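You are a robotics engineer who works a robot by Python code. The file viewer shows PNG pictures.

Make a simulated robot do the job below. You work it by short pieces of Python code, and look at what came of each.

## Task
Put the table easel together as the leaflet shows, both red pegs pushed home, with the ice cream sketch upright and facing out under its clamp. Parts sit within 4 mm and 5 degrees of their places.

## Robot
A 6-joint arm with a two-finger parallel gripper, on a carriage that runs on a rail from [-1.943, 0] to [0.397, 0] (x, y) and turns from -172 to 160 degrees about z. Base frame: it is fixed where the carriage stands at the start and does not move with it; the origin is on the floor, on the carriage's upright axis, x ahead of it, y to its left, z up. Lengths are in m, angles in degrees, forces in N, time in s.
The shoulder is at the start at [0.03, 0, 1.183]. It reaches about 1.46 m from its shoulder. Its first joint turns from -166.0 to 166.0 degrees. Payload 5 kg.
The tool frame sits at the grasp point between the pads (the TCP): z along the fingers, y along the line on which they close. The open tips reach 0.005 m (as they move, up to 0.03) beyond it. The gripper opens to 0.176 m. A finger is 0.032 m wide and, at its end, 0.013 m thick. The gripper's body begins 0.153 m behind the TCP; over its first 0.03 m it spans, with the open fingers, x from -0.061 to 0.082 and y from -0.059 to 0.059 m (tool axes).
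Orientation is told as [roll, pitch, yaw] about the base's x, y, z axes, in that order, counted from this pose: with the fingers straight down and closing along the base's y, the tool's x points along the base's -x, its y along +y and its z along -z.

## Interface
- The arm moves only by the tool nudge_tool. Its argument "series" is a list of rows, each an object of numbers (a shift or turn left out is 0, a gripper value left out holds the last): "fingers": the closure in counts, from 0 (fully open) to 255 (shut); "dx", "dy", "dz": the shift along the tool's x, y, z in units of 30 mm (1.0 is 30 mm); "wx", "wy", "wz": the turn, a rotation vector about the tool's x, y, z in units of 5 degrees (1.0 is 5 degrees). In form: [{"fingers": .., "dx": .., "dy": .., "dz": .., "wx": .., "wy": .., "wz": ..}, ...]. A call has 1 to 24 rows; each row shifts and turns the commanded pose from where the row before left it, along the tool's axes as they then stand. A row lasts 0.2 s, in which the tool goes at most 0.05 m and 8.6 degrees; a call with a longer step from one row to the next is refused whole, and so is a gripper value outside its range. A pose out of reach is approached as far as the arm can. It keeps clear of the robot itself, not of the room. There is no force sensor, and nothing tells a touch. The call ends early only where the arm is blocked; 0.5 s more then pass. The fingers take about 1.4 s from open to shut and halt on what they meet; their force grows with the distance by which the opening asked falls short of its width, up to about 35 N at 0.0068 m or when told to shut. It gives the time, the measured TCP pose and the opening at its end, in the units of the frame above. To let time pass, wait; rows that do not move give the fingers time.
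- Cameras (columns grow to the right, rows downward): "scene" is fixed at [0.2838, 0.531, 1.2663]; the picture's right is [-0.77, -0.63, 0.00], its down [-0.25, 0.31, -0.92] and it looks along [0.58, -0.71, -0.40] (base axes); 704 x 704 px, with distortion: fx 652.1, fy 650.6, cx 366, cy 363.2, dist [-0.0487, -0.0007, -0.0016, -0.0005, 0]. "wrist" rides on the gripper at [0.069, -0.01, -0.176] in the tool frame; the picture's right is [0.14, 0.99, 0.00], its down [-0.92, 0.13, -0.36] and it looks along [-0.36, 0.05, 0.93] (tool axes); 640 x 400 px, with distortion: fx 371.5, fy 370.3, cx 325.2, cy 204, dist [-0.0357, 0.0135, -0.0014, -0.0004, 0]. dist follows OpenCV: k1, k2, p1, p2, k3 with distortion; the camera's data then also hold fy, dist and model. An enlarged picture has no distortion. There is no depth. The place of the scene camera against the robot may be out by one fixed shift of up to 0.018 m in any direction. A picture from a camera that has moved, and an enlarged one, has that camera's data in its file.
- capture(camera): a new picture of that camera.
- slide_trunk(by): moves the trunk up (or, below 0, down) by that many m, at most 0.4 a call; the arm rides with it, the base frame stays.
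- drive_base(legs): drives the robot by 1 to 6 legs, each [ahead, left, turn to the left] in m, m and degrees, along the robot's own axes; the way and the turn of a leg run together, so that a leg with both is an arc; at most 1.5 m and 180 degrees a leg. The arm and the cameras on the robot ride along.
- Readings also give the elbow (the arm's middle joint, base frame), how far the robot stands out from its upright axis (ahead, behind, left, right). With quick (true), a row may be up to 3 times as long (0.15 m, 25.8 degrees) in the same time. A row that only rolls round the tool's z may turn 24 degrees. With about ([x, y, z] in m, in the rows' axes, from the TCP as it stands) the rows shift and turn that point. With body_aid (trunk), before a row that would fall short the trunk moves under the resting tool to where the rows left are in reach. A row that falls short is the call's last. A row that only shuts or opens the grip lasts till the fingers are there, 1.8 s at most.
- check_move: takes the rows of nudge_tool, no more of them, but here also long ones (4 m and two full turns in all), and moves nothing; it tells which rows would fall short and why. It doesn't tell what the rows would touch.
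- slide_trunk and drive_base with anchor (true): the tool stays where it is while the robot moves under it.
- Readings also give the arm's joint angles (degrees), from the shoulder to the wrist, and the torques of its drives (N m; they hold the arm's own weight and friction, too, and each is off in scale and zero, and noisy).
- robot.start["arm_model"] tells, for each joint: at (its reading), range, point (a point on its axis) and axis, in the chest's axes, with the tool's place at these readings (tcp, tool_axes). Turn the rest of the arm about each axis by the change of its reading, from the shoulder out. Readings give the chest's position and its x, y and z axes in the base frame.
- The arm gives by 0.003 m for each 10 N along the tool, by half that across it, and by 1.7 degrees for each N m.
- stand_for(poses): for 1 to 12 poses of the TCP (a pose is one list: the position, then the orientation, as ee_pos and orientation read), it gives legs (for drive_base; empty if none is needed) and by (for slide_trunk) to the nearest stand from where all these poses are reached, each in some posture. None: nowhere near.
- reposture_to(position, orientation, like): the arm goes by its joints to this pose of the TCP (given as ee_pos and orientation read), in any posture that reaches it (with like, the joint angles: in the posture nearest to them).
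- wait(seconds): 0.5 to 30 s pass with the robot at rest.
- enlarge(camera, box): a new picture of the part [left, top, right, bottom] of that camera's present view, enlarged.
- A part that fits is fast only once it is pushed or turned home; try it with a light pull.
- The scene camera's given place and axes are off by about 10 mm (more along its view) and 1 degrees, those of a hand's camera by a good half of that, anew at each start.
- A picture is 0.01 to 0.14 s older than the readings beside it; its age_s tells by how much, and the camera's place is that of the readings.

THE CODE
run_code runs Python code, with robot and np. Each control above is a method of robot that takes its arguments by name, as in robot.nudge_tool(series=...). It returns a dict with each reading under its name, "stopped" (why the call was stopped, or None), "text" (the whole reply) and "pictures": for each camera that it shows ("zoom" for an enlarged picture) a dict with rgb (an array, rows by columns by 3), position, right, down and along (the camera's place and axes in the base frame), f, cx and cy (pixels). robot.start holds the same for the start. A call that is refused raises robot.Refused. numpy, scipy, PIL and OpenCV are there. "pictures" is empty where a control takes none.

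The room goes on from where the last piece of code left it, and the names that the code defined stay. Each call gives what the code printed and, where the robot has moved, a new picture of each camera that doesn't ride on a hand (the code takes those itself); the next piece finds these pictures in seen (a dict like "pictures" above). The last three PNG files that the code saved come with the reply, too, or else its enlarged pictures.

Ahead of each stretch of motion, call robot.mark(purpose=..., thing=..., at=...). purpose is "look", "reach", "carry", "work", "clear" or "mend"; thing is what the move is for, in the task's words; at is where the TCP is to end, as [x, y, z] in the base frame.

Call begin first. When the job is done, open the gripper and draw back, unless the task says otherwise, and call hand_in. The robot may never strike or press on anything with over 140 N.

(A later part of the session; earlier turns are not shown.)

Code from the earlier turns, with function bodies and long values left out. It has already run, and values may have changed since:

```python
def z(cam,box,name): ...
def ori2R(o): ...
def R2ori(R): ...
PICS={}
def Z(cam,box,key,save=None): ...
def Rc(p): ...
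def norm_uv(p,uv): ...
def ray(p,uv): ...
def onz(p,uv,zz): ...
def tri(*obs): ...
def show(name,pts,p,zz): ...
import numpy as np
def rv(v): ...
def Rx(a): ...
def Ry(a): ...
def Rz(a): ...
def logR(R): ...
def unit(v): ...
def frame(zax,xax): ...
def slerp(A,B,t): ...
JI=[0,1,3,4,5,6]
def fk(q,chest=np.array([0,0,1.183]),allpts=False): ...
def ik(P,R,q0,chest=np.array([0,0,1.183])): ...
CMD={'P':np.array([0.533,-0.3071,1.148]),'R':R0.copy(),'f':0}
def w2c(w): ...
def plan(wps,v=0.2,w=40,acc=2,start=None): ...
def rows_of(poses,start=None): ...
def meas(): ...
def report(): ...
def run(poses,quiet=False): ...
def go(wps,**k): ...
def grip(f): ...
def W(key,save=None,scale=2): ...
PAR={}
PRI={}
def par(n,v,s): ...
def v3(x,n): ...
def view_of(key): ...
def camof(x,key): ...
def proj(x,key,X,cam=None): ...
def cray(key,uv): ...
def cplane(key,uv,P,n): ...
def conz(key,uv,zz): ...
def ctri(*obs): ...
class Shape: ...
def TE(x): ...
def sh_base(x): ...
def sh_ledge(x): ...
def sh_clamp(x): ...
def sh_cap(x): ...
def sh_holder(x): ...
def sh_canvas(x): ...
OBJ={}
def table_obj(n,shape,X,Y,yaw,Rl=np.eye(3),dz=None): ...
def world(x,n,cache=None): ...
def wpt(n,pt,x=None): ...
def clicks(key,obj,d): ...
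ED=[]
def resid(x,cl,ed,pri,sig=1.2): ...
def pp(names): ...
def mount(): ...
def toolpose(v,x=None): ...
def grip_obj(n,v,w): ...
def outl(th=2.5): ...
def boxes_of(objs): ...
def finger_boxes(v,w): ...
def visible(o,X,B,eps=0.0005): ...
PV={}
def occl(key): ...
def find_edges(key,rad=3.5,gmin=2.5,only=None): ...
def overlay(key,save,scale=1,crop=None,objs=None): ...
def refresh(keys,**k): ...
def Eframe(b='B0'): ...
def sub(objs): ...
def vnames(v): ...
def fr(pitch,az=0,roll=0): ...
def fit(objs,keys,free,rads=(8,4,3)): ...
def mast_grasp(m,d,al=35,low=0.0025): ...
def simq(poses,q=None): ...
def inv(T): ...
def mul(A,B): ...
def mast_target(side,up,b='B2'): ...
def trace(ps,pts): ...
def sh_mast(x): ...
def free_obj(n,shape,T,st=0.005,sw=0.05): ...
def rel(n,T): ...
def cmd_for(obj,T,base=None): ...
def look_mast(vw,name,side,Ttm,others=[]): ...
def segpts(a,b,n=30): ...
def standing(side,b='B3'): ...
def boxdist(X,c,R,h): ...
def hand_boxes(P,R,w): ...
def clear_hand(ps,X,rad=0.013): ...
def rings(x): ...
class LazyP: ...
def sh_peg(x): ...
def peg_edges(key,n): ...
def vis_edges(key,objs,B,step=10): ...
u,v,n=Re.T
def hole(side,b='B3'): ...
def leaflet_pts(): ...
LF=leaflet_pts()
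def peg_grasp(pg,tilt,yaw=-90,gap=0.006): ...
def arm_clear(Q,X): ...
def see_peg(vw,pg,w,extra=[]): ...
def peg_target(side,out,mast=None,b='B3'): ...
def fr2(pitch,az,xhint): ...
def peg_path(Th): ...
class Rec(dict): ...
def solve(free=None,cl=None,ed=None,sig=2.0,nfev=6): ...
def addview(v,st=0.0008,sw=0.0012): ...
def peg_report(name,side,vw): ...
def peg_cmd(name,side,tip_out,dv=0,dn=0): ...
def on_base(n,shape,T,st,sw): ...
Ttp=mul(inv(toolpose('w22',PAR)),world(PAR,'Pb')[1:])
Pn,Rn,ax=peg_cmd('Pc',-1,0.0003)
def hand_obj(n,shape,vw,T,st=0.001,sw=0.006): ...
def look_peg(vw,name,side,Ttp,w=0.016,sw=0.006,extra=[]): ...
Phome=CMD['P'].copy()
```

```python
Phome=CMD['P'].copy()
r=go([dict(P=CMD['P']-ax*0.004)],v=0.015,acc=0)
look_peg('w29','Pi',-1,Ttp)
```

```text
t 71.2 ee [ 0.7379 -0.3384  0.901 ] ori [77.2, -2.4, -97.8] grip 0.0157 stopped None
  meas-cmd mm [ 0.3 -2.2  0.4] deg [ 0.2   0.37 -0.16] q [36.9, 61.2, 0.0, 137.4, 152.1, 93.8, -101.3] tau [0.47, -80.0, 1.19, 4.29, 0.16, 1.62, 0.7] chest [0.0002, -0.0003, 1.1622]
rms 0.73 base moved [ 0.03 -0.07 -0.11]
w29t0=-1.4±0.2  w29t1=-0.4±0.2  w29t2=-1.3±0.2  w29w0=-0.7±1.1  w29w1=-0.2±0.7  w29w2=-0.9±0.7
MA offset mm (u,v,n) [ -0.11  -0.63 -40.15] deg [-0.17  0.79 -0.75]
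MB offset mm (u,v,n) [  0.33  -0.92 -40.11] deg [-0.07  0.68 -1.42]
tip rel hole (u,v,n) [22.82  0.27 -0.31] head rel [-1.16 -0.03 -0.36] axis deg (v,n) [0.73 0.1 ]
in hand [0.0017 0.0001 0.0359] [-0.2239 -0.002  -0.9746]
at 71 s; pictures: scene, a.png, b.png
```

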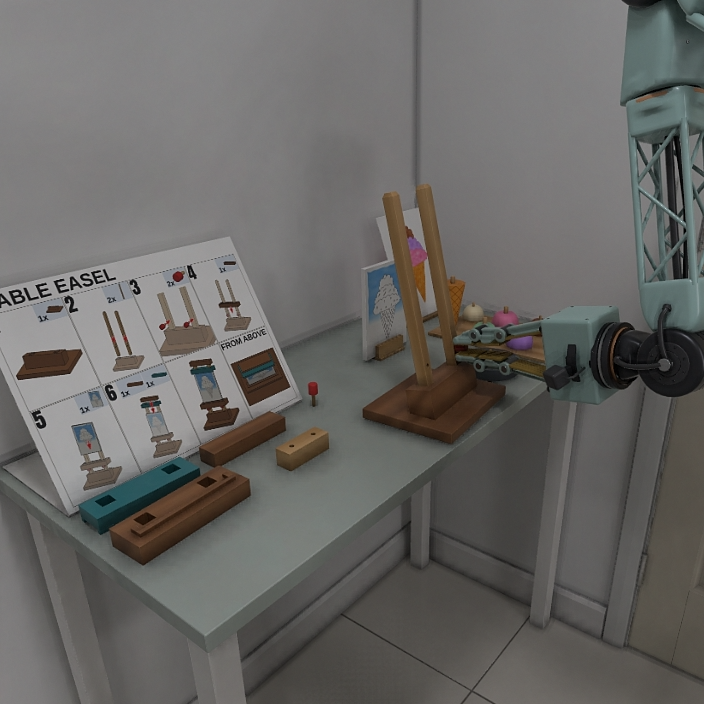

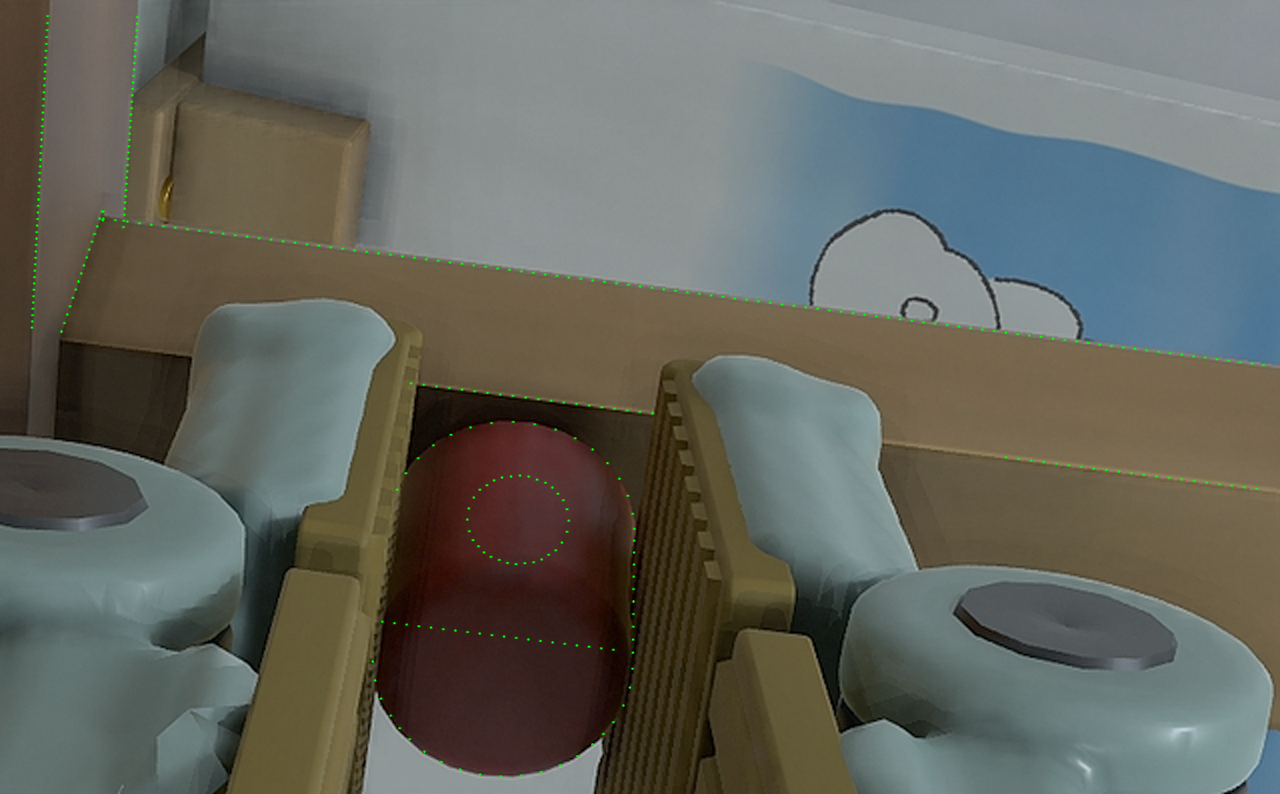

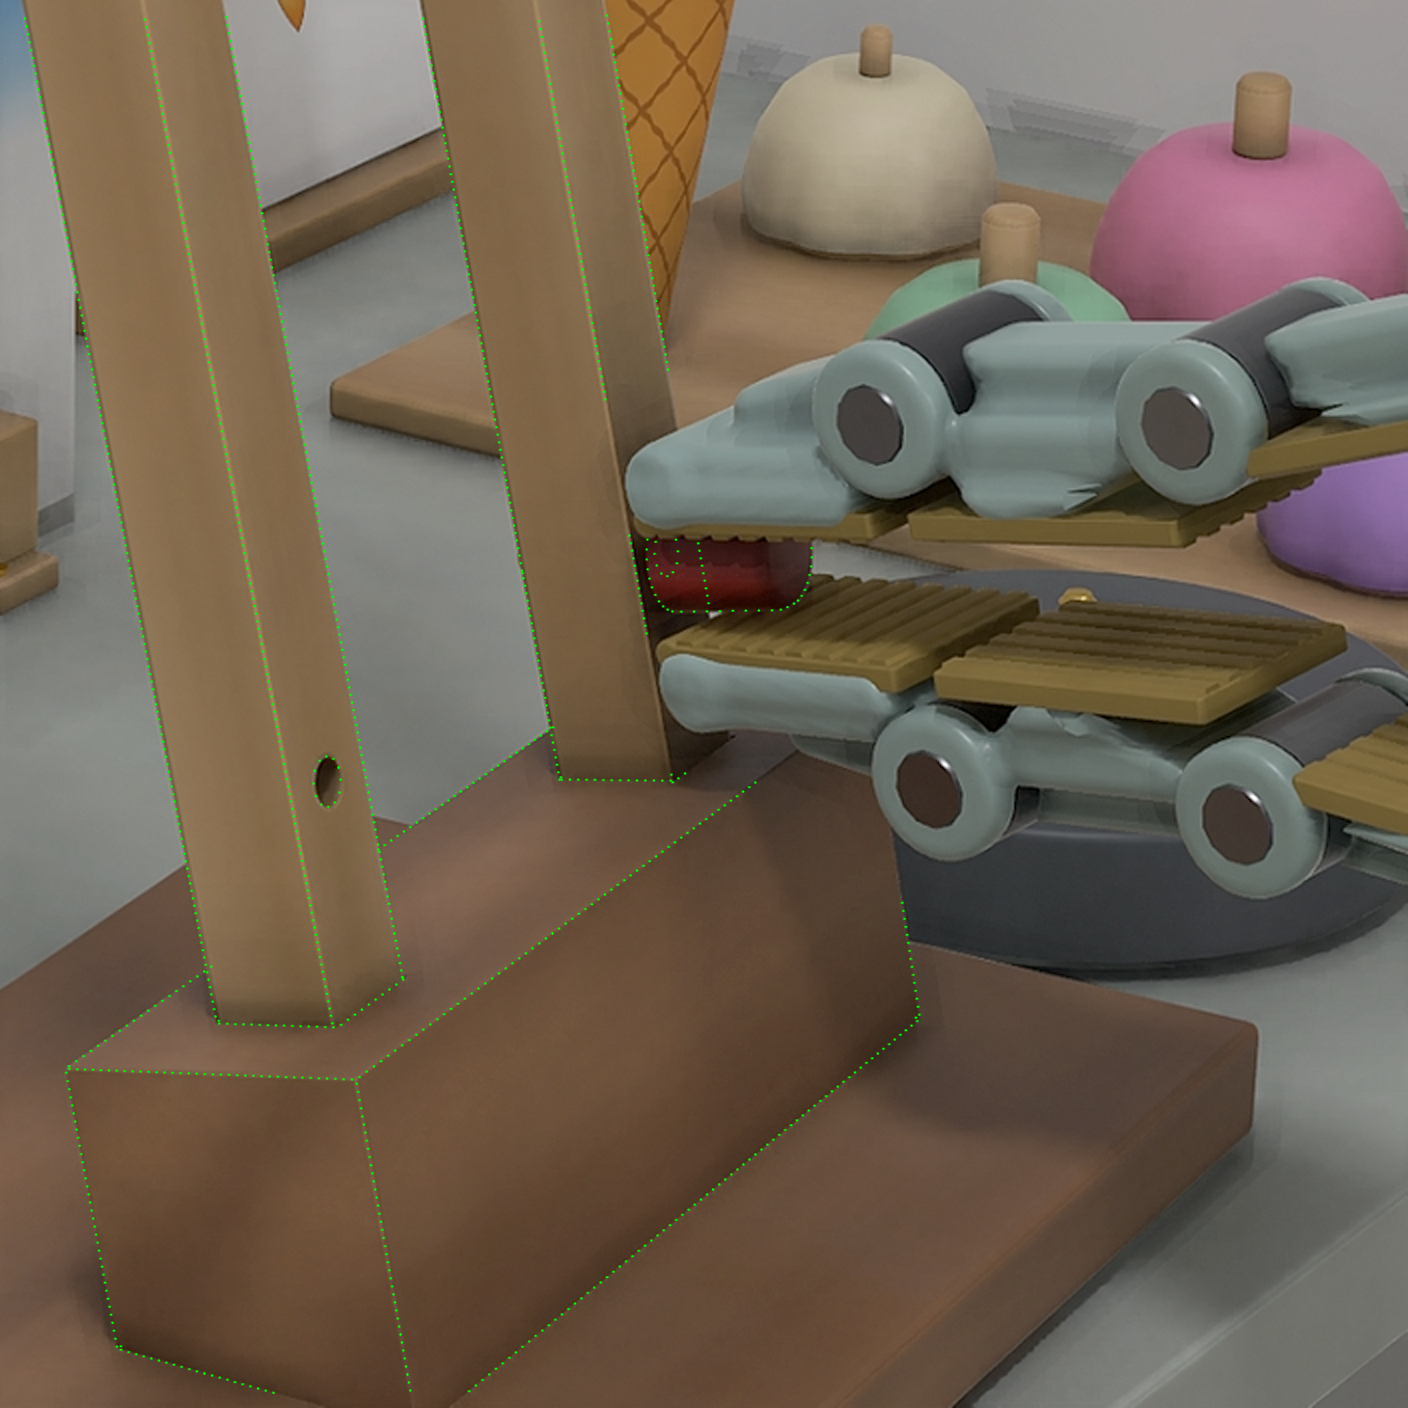

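```python
r=go([dict(P=CMD['P']+ax*0.0034)],v=0.012,acc=0)
robot.mark(purpose='clear',thing='first red peg',at=(CMD['P']-ax*0.04).tolist())
r=grip(w2c(0.024))
look_peg('w30','Pj',-1,Ttp,w=0.024,sw=0.02)
Pe,Re=Eframe('B3');u,v,n=Re.T
X=np.r_[standing(-1),standing(1)]
Pp,Rp=peg_grasp('P2',0,gap=0.0055)
ps=plan([dict(P=CMD['P']-ax*0.048,v=0.08,r=0.02),dict(P=[0.68,-0.255,0.925],R=fr2(22,8,[0,1,0]),r=0.04),dict(P=[0.705,-0.15,0.95],R=fr2(46,27,[-0.1,1,0]),r=0.05),dict(P=[0.81,-0.115,0.955],R=fr2(72,35,[-0.1,1,0]),r=0.05,f=w2c(0.028)),dict(P=Pp+[-0.005,0.01,0.07],R=Rp,r=0.025),dict(P=Pp+[0,0,0.035],v=0.09)],v=0.17,w=28)
Q=simq(ps);print(np.round(Q[::2,JI]));d=clear_hand(ps,X);print(np.round(d,3));arm_clear(Q,X);clear_hand(ps+[(Pp,Rp,w2c(0.028))],LF,0)
```

```text
t 71.7 ee [ 0.7388 -0.3368  0.9024] ori [77.4, -2.5, -97.7] grip 0.0157 stopped None
  meas-cmd mm [-2.1 -0.8  2.6] deg [ 0.07  0.19 -0.05] q [36.8, 61.3, 0.0, 137.3, 152.2, 93.8, -101.2] tau [1.53, -79.62, 1.3, 2.05, -0.1, 1.37, 0.77] chest [0.0, -0.0003, 1.1623]
t 72.3 ee [ 0.7415 -0.3385  0.9015] ori [77.4, -2.5, -97.7] grip 0.0236 stopped None
  meas-cmd mm [ 0.6 -2.5  1.7] deg [ 0.07  0.19 -0.05] q [36.7, 61.3, 0.0, 137.1, 152.3, 93.7, -101.1] tau [3.56, -81.8, -1.63, 5.17, 0.03, 1.49, 0.87] chest [0.0003, -0.0003, 1.1622]
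rms 0.73 base moved [0.   0.05 0.12]
w30t0=-0.5±0.2  w30t1=0.1±0.2  w30t2=-0.9±0.2  w30w0=-0.8±1.1  w30w1=0.2±0.7  w30w2=-0.1±0.7
MA offset mm (u,v,n) [ -0.52  -0.1  -40.2 ] deg [-0.01  0.77 -0.69]
MB offset mm (u,v,n) [  0.1   -0.61 -40.09] deg [-0.08  0.68 -1.35]
tip rel hole (u,v,n) [24.14  0.16  0.56] head rel [ 0.17 -0.29 -0.33] axis deg (v,n) [1.09 2.12]
in hand [ 0.0013 -0.0003  0.0335] [-0.2298 -0.0364 -0.9726]
24 rows; end q [11. 54.  0. 79. -0. 48. 79.] min [  10.   36.    0.   79.   -0.   20. -104.] max [ 41.  62.   0. 143. 152.  96.  80.] max step [ 3.  4.  0.  8. 25.  8. 28.]
[[  37.   62.  138.  152.   94. -102.]
 [  39.   62.  140.  150.   96. -103.]
 [  41.   58.  143.  142.   90. -104.]
 [  40.   52.  143.  136.   78.  -99.]
 [  36.   46.  142.  133.   63.  -90.]
 [  31.   40.  138.  126.   48.  -77.]
 [  25.   36.  132.  114.   33.  -56.]
 [  19.   36.  122.   84.   21.  -18.]
 [  14.   38.  110.   36.   23.   37.]
 [  12.   44.   96.   11.   34.   66.]
 [  10.   51.   81.    1.   47.   79.]
 [  11.   53.   79.   -0.   48.   79.]]
hand clearance 0.002 at row 0
[0.002 0.012 0.027 0.046 0.054 0.049 0.047 0.041 0.041 0.048 0.059 0.067 0.072 0.072 0.049 0.035 0.021 0.011 0.008 0.018 0.038 0.046 0.046 0.047]
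forearm clearance 0.051 at row 18
hand clearance 0.011 at row 24
at 72 s; pictures: scene, a.png, b.png
```

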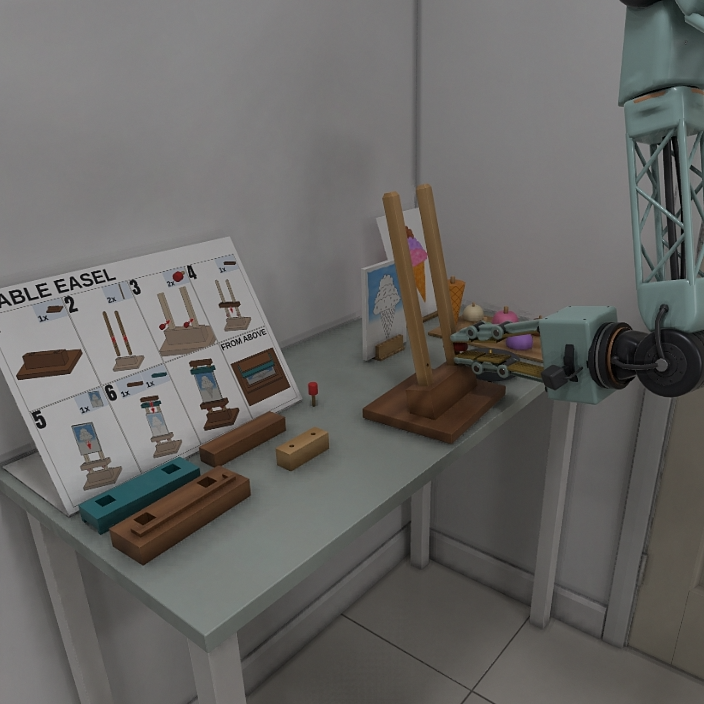

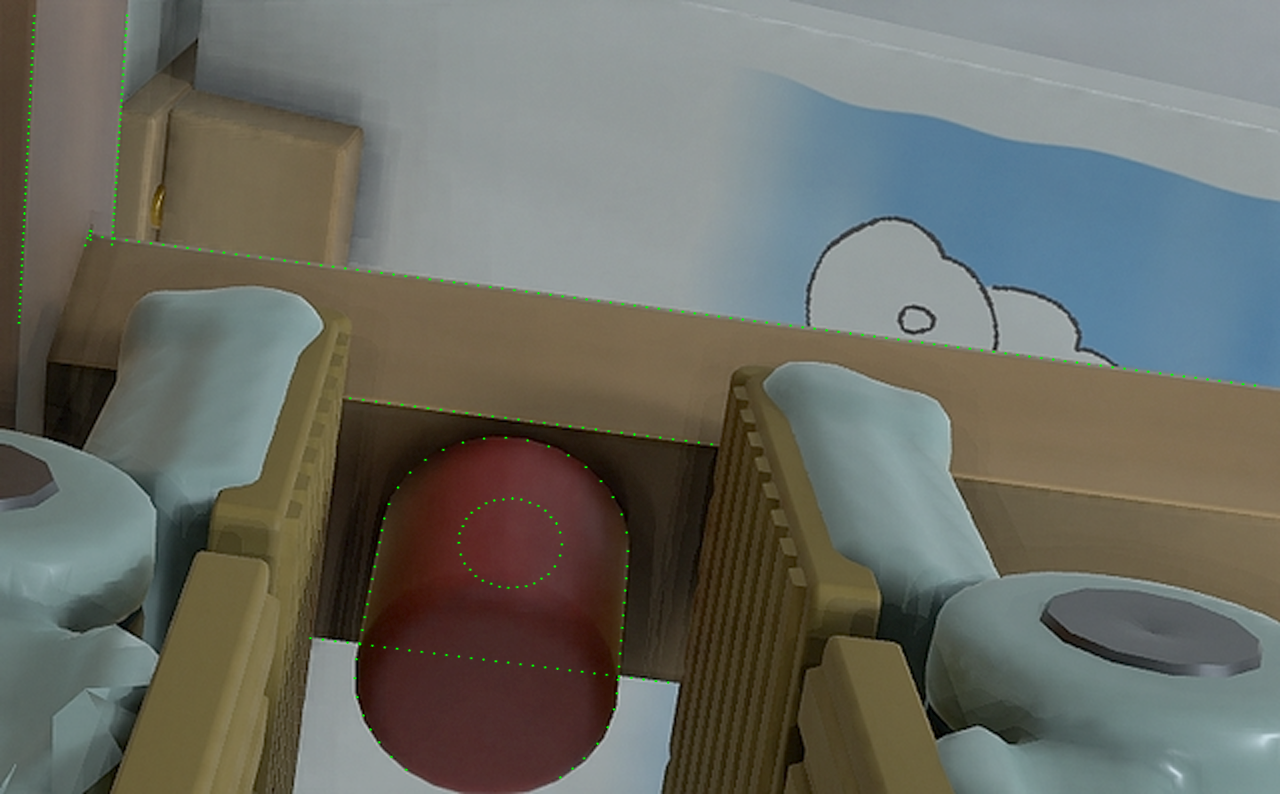

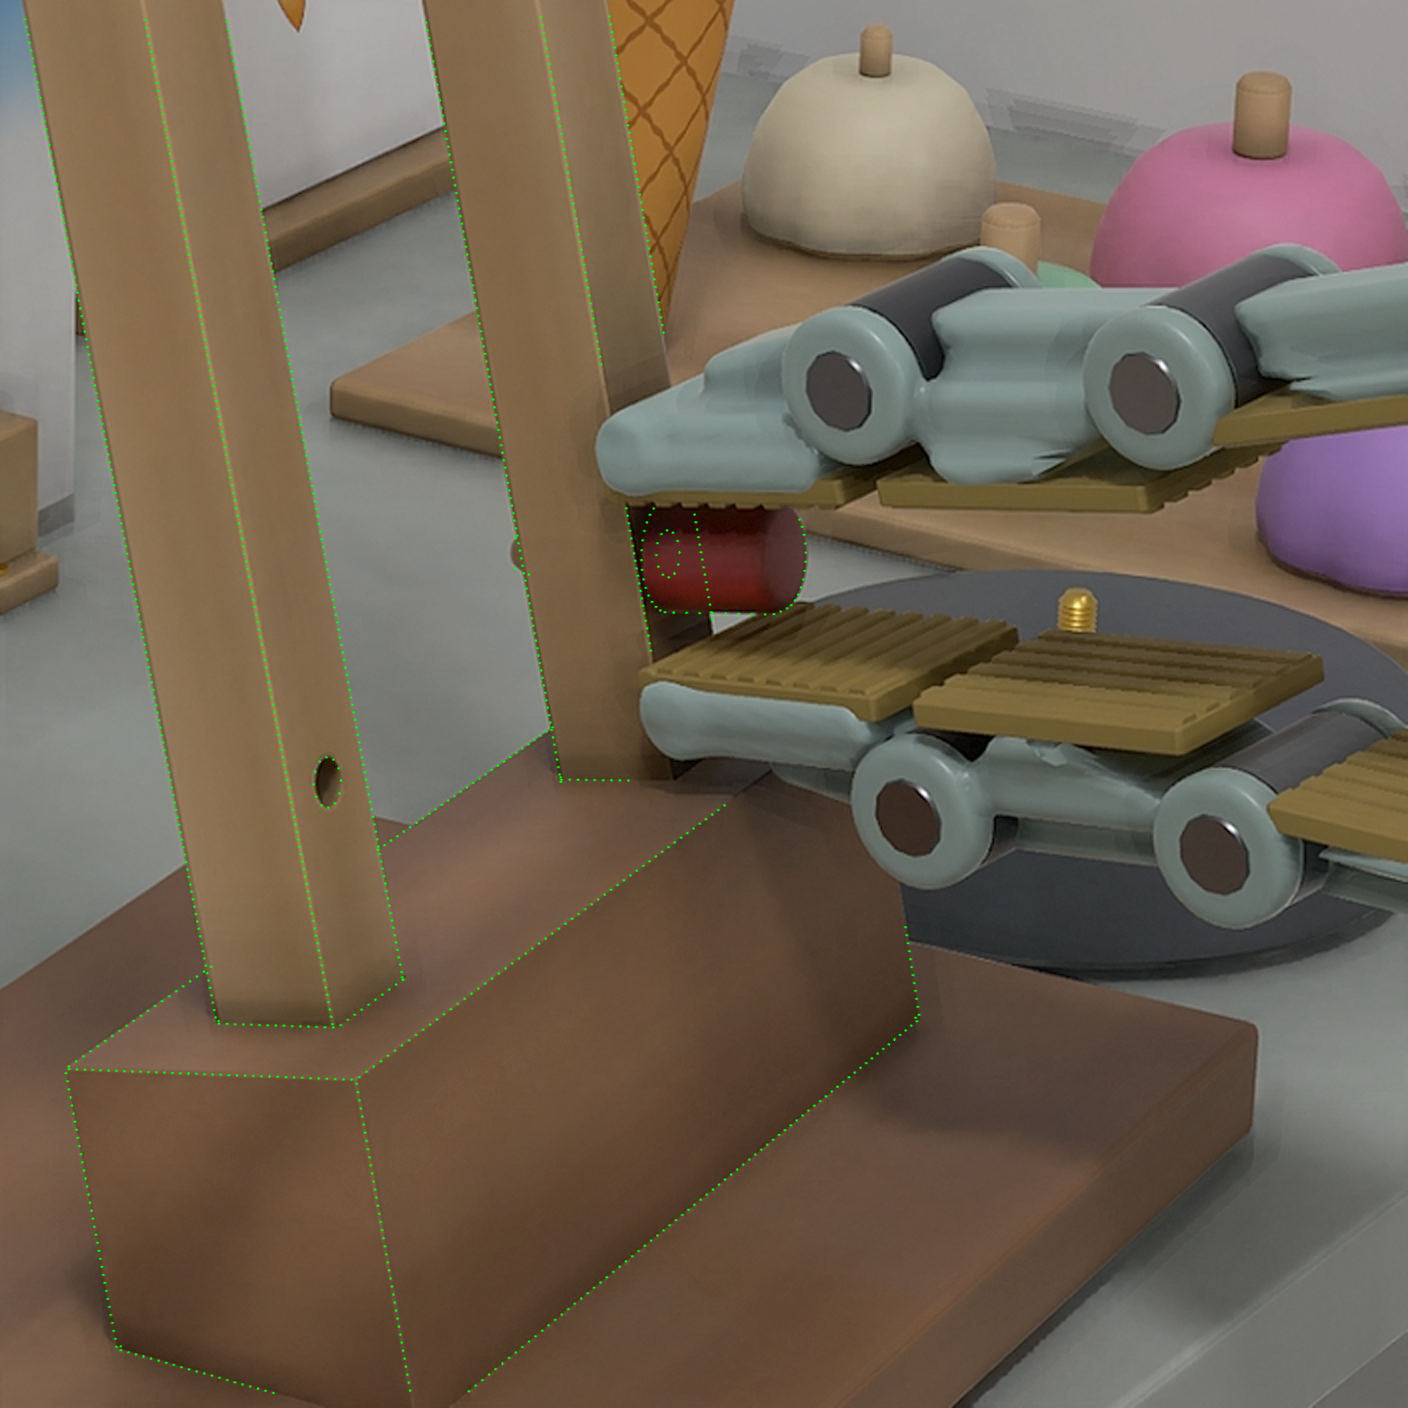

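```python
ps=plan([dict(P=CMD['P']-ax*0.048,v=0.08,r=0.02),dict(P=[0.68,-0.255,0.925],R=fr2(22,8,[0,1,0]),r=0.04),dict(P=[0.705,-0.15,0.95],R=fr2(46,27,[-0.1,1,0]),r=0.05),dict(P=[0.81,-0.10,0.955],R=fr2(72,33,[-0.1,1,0]),r=0.05,f=w2c(0.028)),dict(P=Pp+[-0.015,0.04,0.075],R=Rp,r=0.035),dict(P=Pp+[0,0,0.035],v=0.1)],v=0.18,w=29)
Q=simq(ps);d=clear_hand(ps[2:],X);arm_clear(Q,X)
if min(d)>0.02:
    robot.mark(purpose='reach',thing='second red peg',at=Pp.tolist())
    r=run(ps)
    W('w31','a.png');addview('w31')
    Z('wrist',[0,130,260,292],'w31_b');PV['w31_b']=(['B3','MB'],['MA'],('w31',0.028))
    Z('wrist',[180,0,440,162],'w31_c');PV['w31_c']=(['K0','H0'],[],('w31',0.028))
    Tt=see_peg('w31','P2',0.028,['B3','MB','K0','H0']);overlay('w31_p','b.png',2)
```

```text
23 rows; end q [11. 54.  0. 79. -0. 48. 79.] min [   9.   35.    0.   79.   -0.   19. -104.] max [ 41.  62.   0. 143. 152.  96.  81.] max step [ 4.  4.  0.  8. 28.  8. 32.]
hand clearance 0.029 at row 0
forearm clearance 0.063 at row 22
t 77.8 ee [ 0.9414 -0.1742  0.8946] ori [-0.2, 0.3, -89.9] grip 0.0274 stopped None
  meas-cmd mm [-1.2 -2.   1.4] deg [0.3 0.2 0.1] q [10.9, 53.7, 0.0, 78.5, 0.4, 48.1, 78.8] tau [4.21, -100.38, 1.64, -13.9, 0.42, -0.61, 1.0] chest [0.0001, -0.0002, 1.1623]
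rms 0.79
w31t0=-0.7±0.2  w31t1=0.3±0.2  w31t2=-0.5±0.1  w31w0=0.0±0.8  w31w1=-2.2±0.7  w31w2=-1.2±0.2
peg in tool [-0.0003  0.0018  0.0723] [ 0.0062 -0.0033 -1.    ] tool-cmd [-1.53 -0.17  1.77]
at 78 s; pictures: scene, a.png, b.png
```

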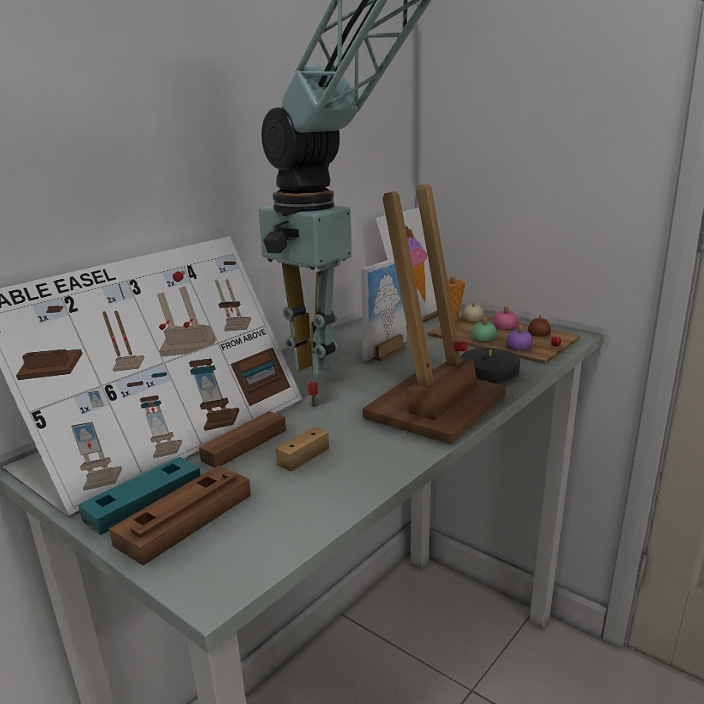

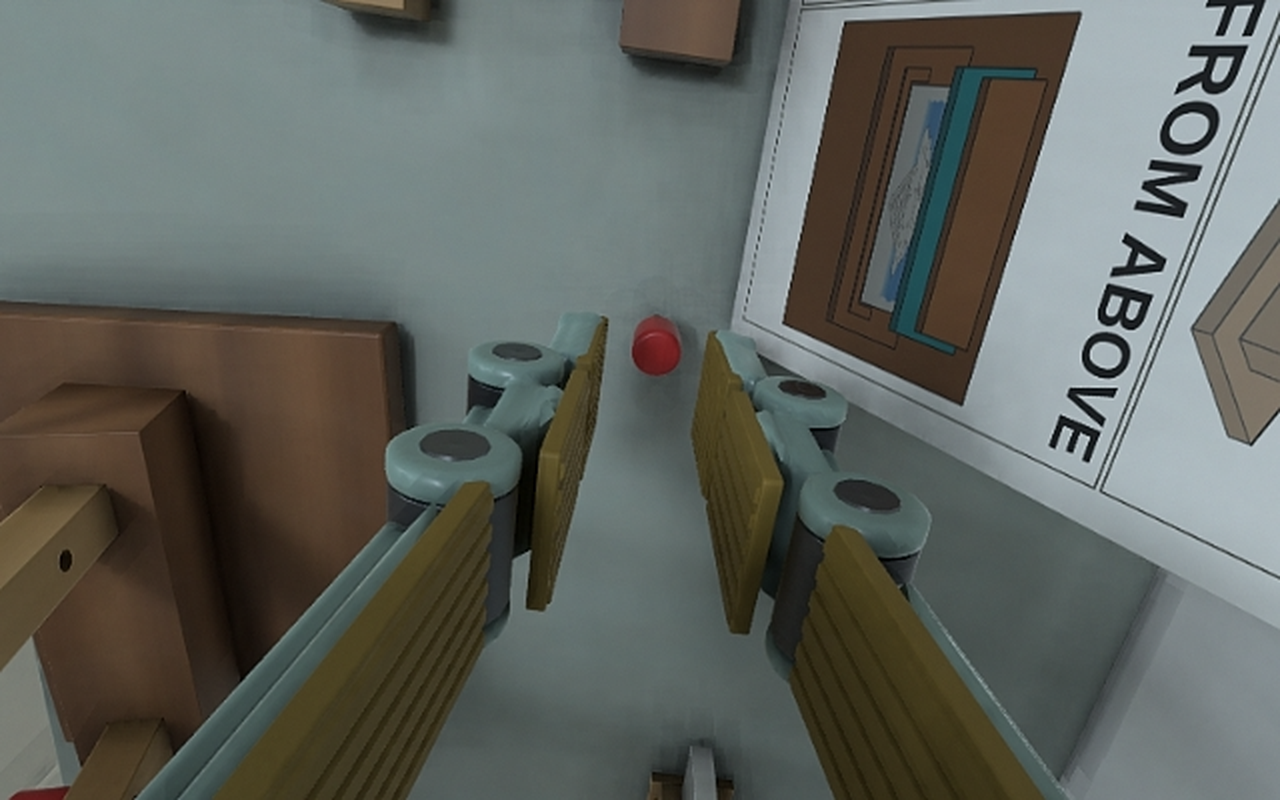

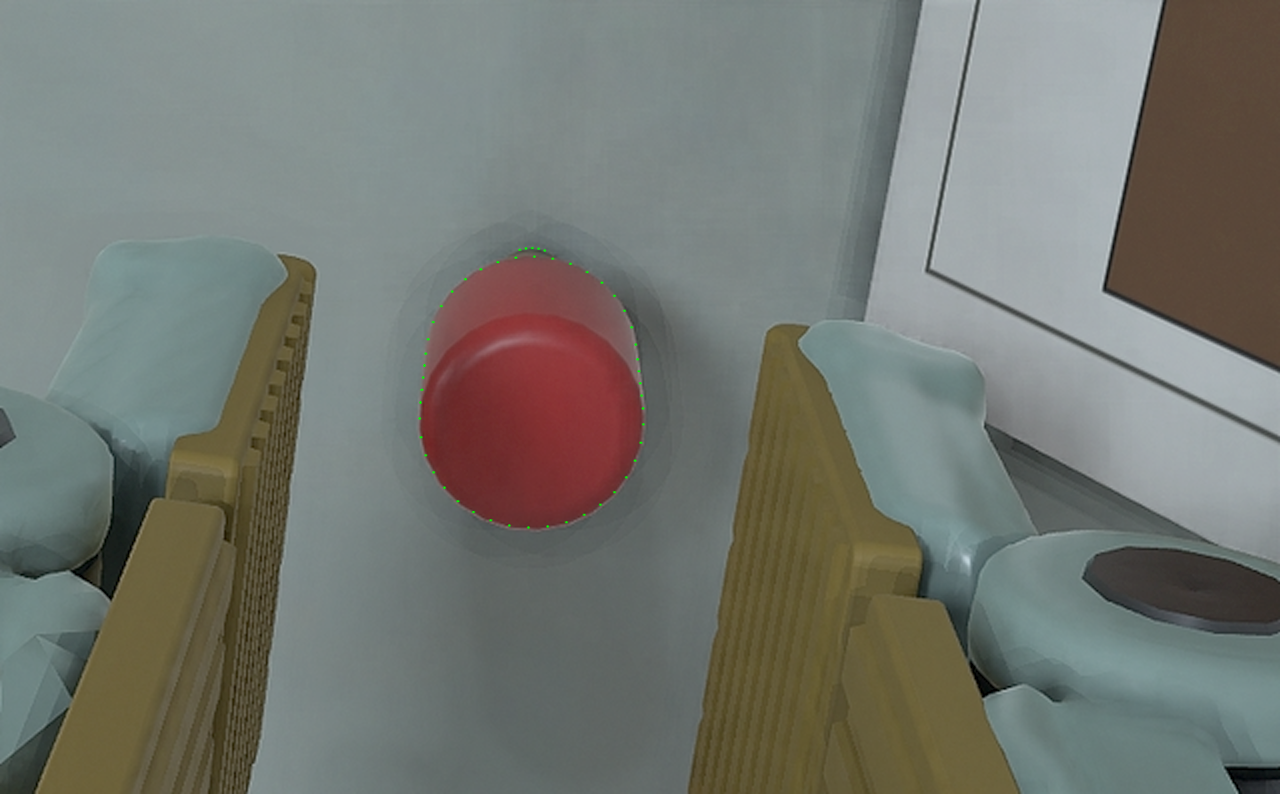

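```python
Pp,Rp=peg_grasp('P2',6,gap=0.0058)
Ttp2=mul(inv((Pp,Rp)),world(PAR,'P2')[1:]);Ttp2=(Ttp2[0],frame(Ttp2[1][:,2],[1,0,0]))
for out in (0.045,0.032,0):
    print(np.round(ik(*mul(peg_target(1,out),inv(Ttp2)),[36,62,0,140,145,95,-104],np.array([0,0,1.162]))[0]))
err=Tt[0]+Tt[1][:,2]*0.03-(CMD['P']+CMD['R'][:,2]*0.03);print(err)
r=go([dict(P=Pp-Rp[:,2]*0.018-err*[0.8,0.5,0.6],R=Rp,r=0.005),dict(P=Pp-err*[0.8,0.5,0.6])],v=0.05,w=15,acc=1)
W('w32','a.png');addview('w32')
Z('wrist',[0,130,260,292],'w32_b');PV['w32_b']=(['B3','MB'],['MA'],('w32',0.028))
Z('wrist',[180,0,440,162],'w32_c');PV['w32_c']=(['K0','H0'],[],('w32',0.028))
Tt=see_peg('w32','P2',0.028,['B3','MB','K0','H0']);overlay('w32_p','b.png',2)
Z('scene',[270,320,388,438],'s32_p','c.png');
```

```text
[  36.   64.    0.  146.  145.  103. -108.]
[  35.   64.    0.  145.  146.  102. -107.]
[  32.   63.    0.  142.  149.  100. -104.]
[-0.0016  0.      0.0018]
t 79.1 ee [ 0.9433 -0.171   0.8578] ori [-0.1, -5.9, -90.1] grip 0.0274 stopped None
  meas-cmd mm [-0.6 -1.9  0.6] deg [ 0.1   0.1  -0.11] q [8.4, 55.6, 0.0, 79.7, -8.6, 44.4, 87.7] tau [4.1, -101.75, 0.9, -13.86, 0.47, -0.69, 0.88] chest [0.0002, -0.0003, 1.1622]
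rms 1.01
w32t0=0.0±0.1  w32t1=-0.7±0.1  w32t2=1.5±0.1  w32w0=1.4±0.7  w32w1=1.7±0.5  w32w2=-2.2±0.2
peg in tool [ 0.     -0.0005  0.0358] [-0.1036 -0.0027 -0.9946] tool-cmd [-0.74  0.57  1.06]
at 79 s; pictures: scene, a.png, b.png, c.png
```

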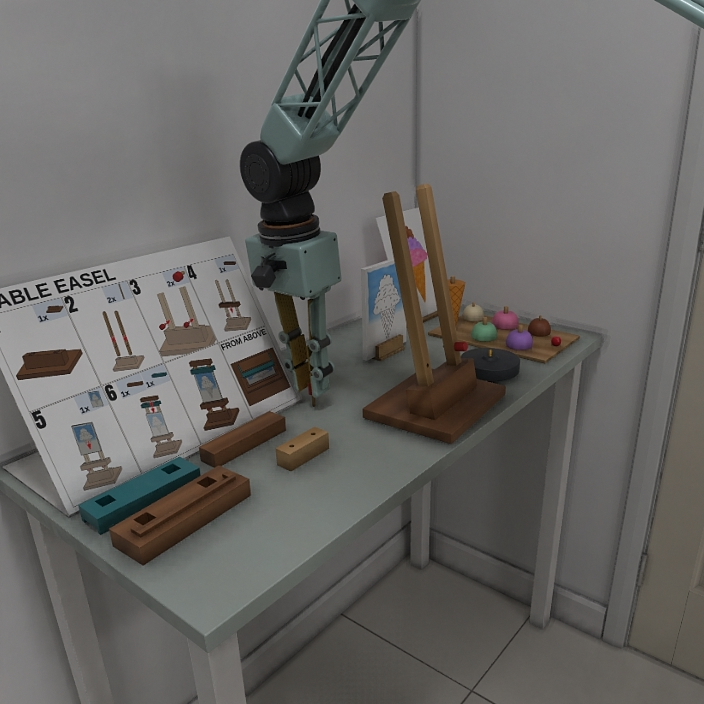

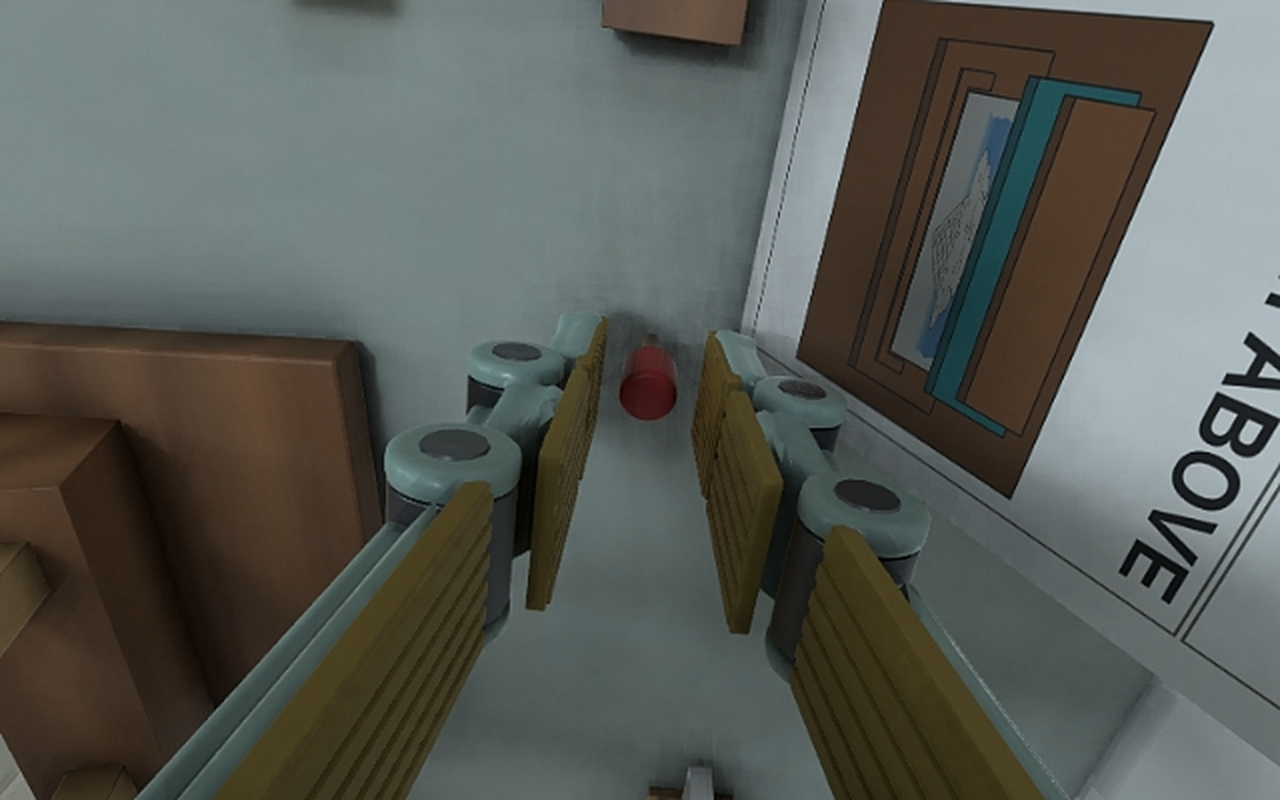

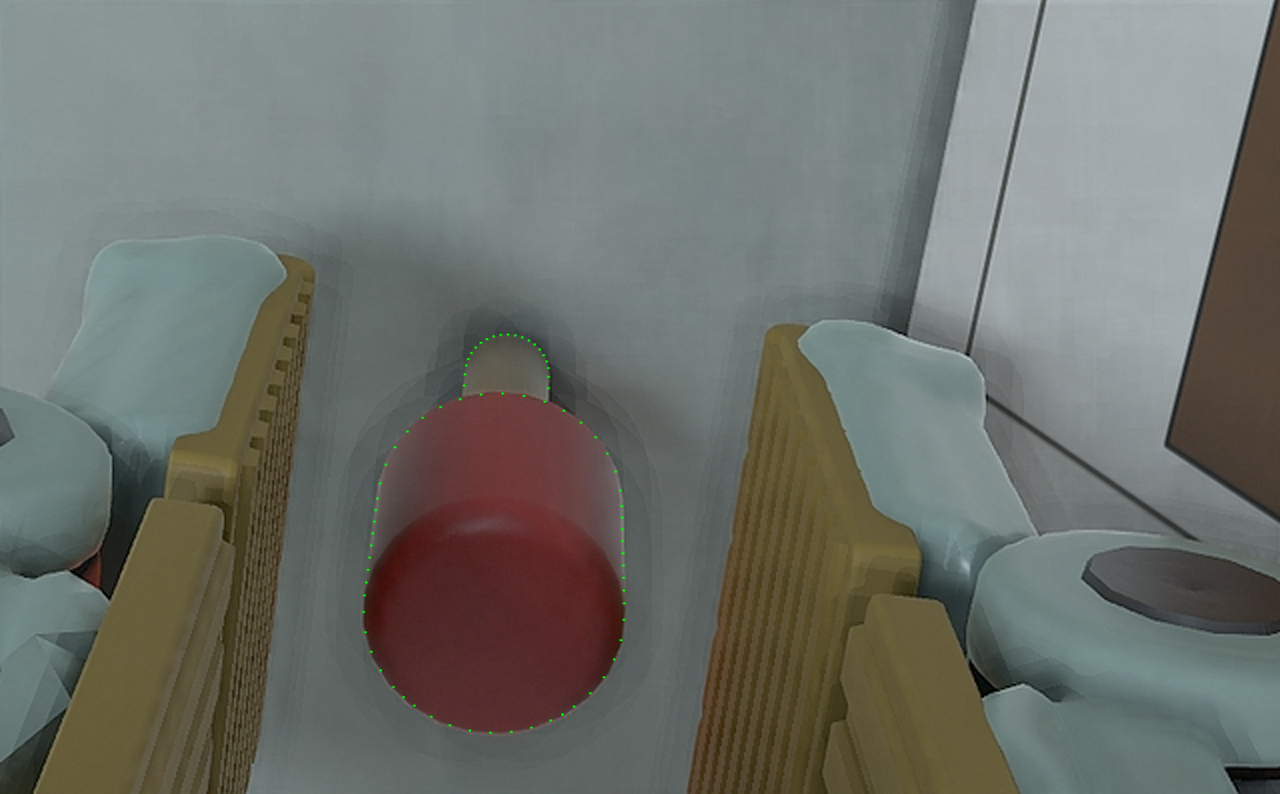

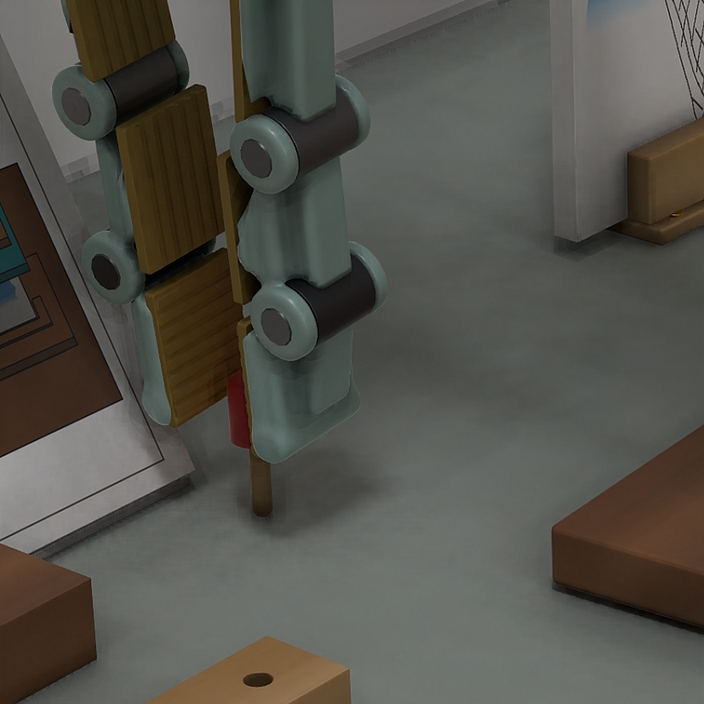

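```python
r=grip(255)
Ttp=mul(inv(Tt),world(PAR,'P2')[1:]);Ttp=(Ttp[0]*[1,0,1],frame(Ttp[1][:,2]*[1,0,1],[1,0,0]))
tip=Ttp[0]-Ttp[1][:,2]*0.024
Rm_=world(PAR,'MB')[2];ax=unit(np.cross(v,Rm_[:,2]))
Th=mul((wpt('MB','o')-ax*0.032,frame(-ax,v)),inv(Ttp))
ps=plan([dict(P=CMD['P']+[0,0.005,0.07],r=0.04,v=0.12),dict(P=[0.81,-0.095,0.955],R=fr2(74,33,[-0.1,1,0]),r=0.05),dict(P=[0.71,-0.13,0.95],R=fr2(46,29,[-0.1,1,0]),r=0.05),dict(P=[0.685,-0.215,0.92],R=fr2(23,12,[0,1,0]),r=0.03),dict(P=Th[0]-ax*0.009,R=Th[1],r=0.008),dict(P=Th[0],v=0.05)],v=0.18,w=29)
Q=simq(ps);print(np.round(Q[::2,JI]));d=clear_hand(ps,X);arm_clear(Q,X)
dt=[np.linalg.norm(X-(P+R@tip),axis=1).min()-0.013 for P,R,f in ps];print('tip',np.round(dt,3))
t=robot.check_move(series=rows_of(ps[:24]))['text'];print(t)
if min(d)>0.018 and min(dt[:-4])>0.015 and Q[:,3].max()<146.2 and 'every row' in t:
    robot.mark(purpose='carry',thing='second red peg',at=(Th[0]+ax*0.032).tolist())
    r=run(ps)
    look_peg('w33','Pk',1,Ttp,sw=0.02)
```

```text
t 79.9 ee [ 0.9433 -0.171   0.8581] ori [-0.1, -5.9, -90.1] grip 0.0157 stopped None
  meas-cmd mm [-0.6 -1.9  0.9] deg [ 0.1   0.1  -0.11] q [8.4, 55.6, 0.0, 79.7, -8.6, 44.3, 87.7] tau [3.32, -102.81, -2.16, -14.59, 0.46, -0.82, 0.92] chest [0.0002, -0.0003, 1.1622]
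22 rows; end q [  35.   63.    0.  145.  147.  101. -107.] min [   8.   35.    0.   80.   -8.   19. -107.] max [ 37.  63.   0. 146. 147. 101.  88.] max step [ 3.  4.  0.  7. 27.  8. 30.]
[[   8.   55.   80.   -8.   45.   88.]
 [   8.   53.   80.   -8.   47.   87.]
 [   9.   46.   90.   -1.   39.   80.]
 [  11.   40.  105.   16.   27.   60.]
 [  15.   36.  118.   59.   19.   12.]
 [  20.   35.  128.  104.   26.  -40.]
 [  27.   38.  136.  122.   41.  -68.]
 [  32.   44.  141.  131.   58.  -85.]
 [  37.   51.  144.  135.   74.  -96.]
 [  37.   58.  145.  140.   91. -104.]
 [  35.   63.  145.  146.  101. -107.]]
hand clearance 0.03 at row 5
forearm clearance 0.07 at row 5
tip [0.187 0.183 0.179 0.168 0.155 0.148 0.146 0.145 0.142 0.137 0.131 0.123 0.113 0.099 0.083 0.065 0.049 0.034 0.021 0.013 0.006 0.003]
every row is in reach
t 85.2 ee [ 0.6978 -0.2482  0.908 ] ori [77.3, -1.2, -91.0] grip 0.0157 stopped None
  meas-cmd mm [-0.6 -2.   0.3] deg [ 0.1   0.14 -0.06] q [35.1, 62.8, 0.0, 145.0, 146.5, 100.5, -106.6] tau [3.69, -78.24, -1.4, 7.11, -0.01, 1.25, 0.68] chest [0.0002, -0.0003, 1.1623]
rms 0.71 base moved [ 0.02 -0.14 -0.51]
w33t0=-1.5±0.2  w33t1=0.0±0.2  w33t2=-1.3±0.2  w33w0=-1.7±0.8  w33w1=0.1±0.7  w33w2=2.9±0.7
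MA offset mm (u,v,n) [ -0.14   0.03 -40.18] deg [ 0.18  0.8  -1.01]
MB offset mm (u,v,n) [ -0.16   0.02 -40.12] deg [ 0.1   0.79 -0.32]
tip rel hole (u,v,n) [-10.57  -0.21  -1.84] head rel [-34.55  -0.3   -1.47] axis deg (v,n) [ 0.21 -0.89]
in hand [ 0.0011 -0.0002  0.0352] [-0.1052  0.0166 -0.9943]
at 85 s; pictures: scene, a.png, b.png
```

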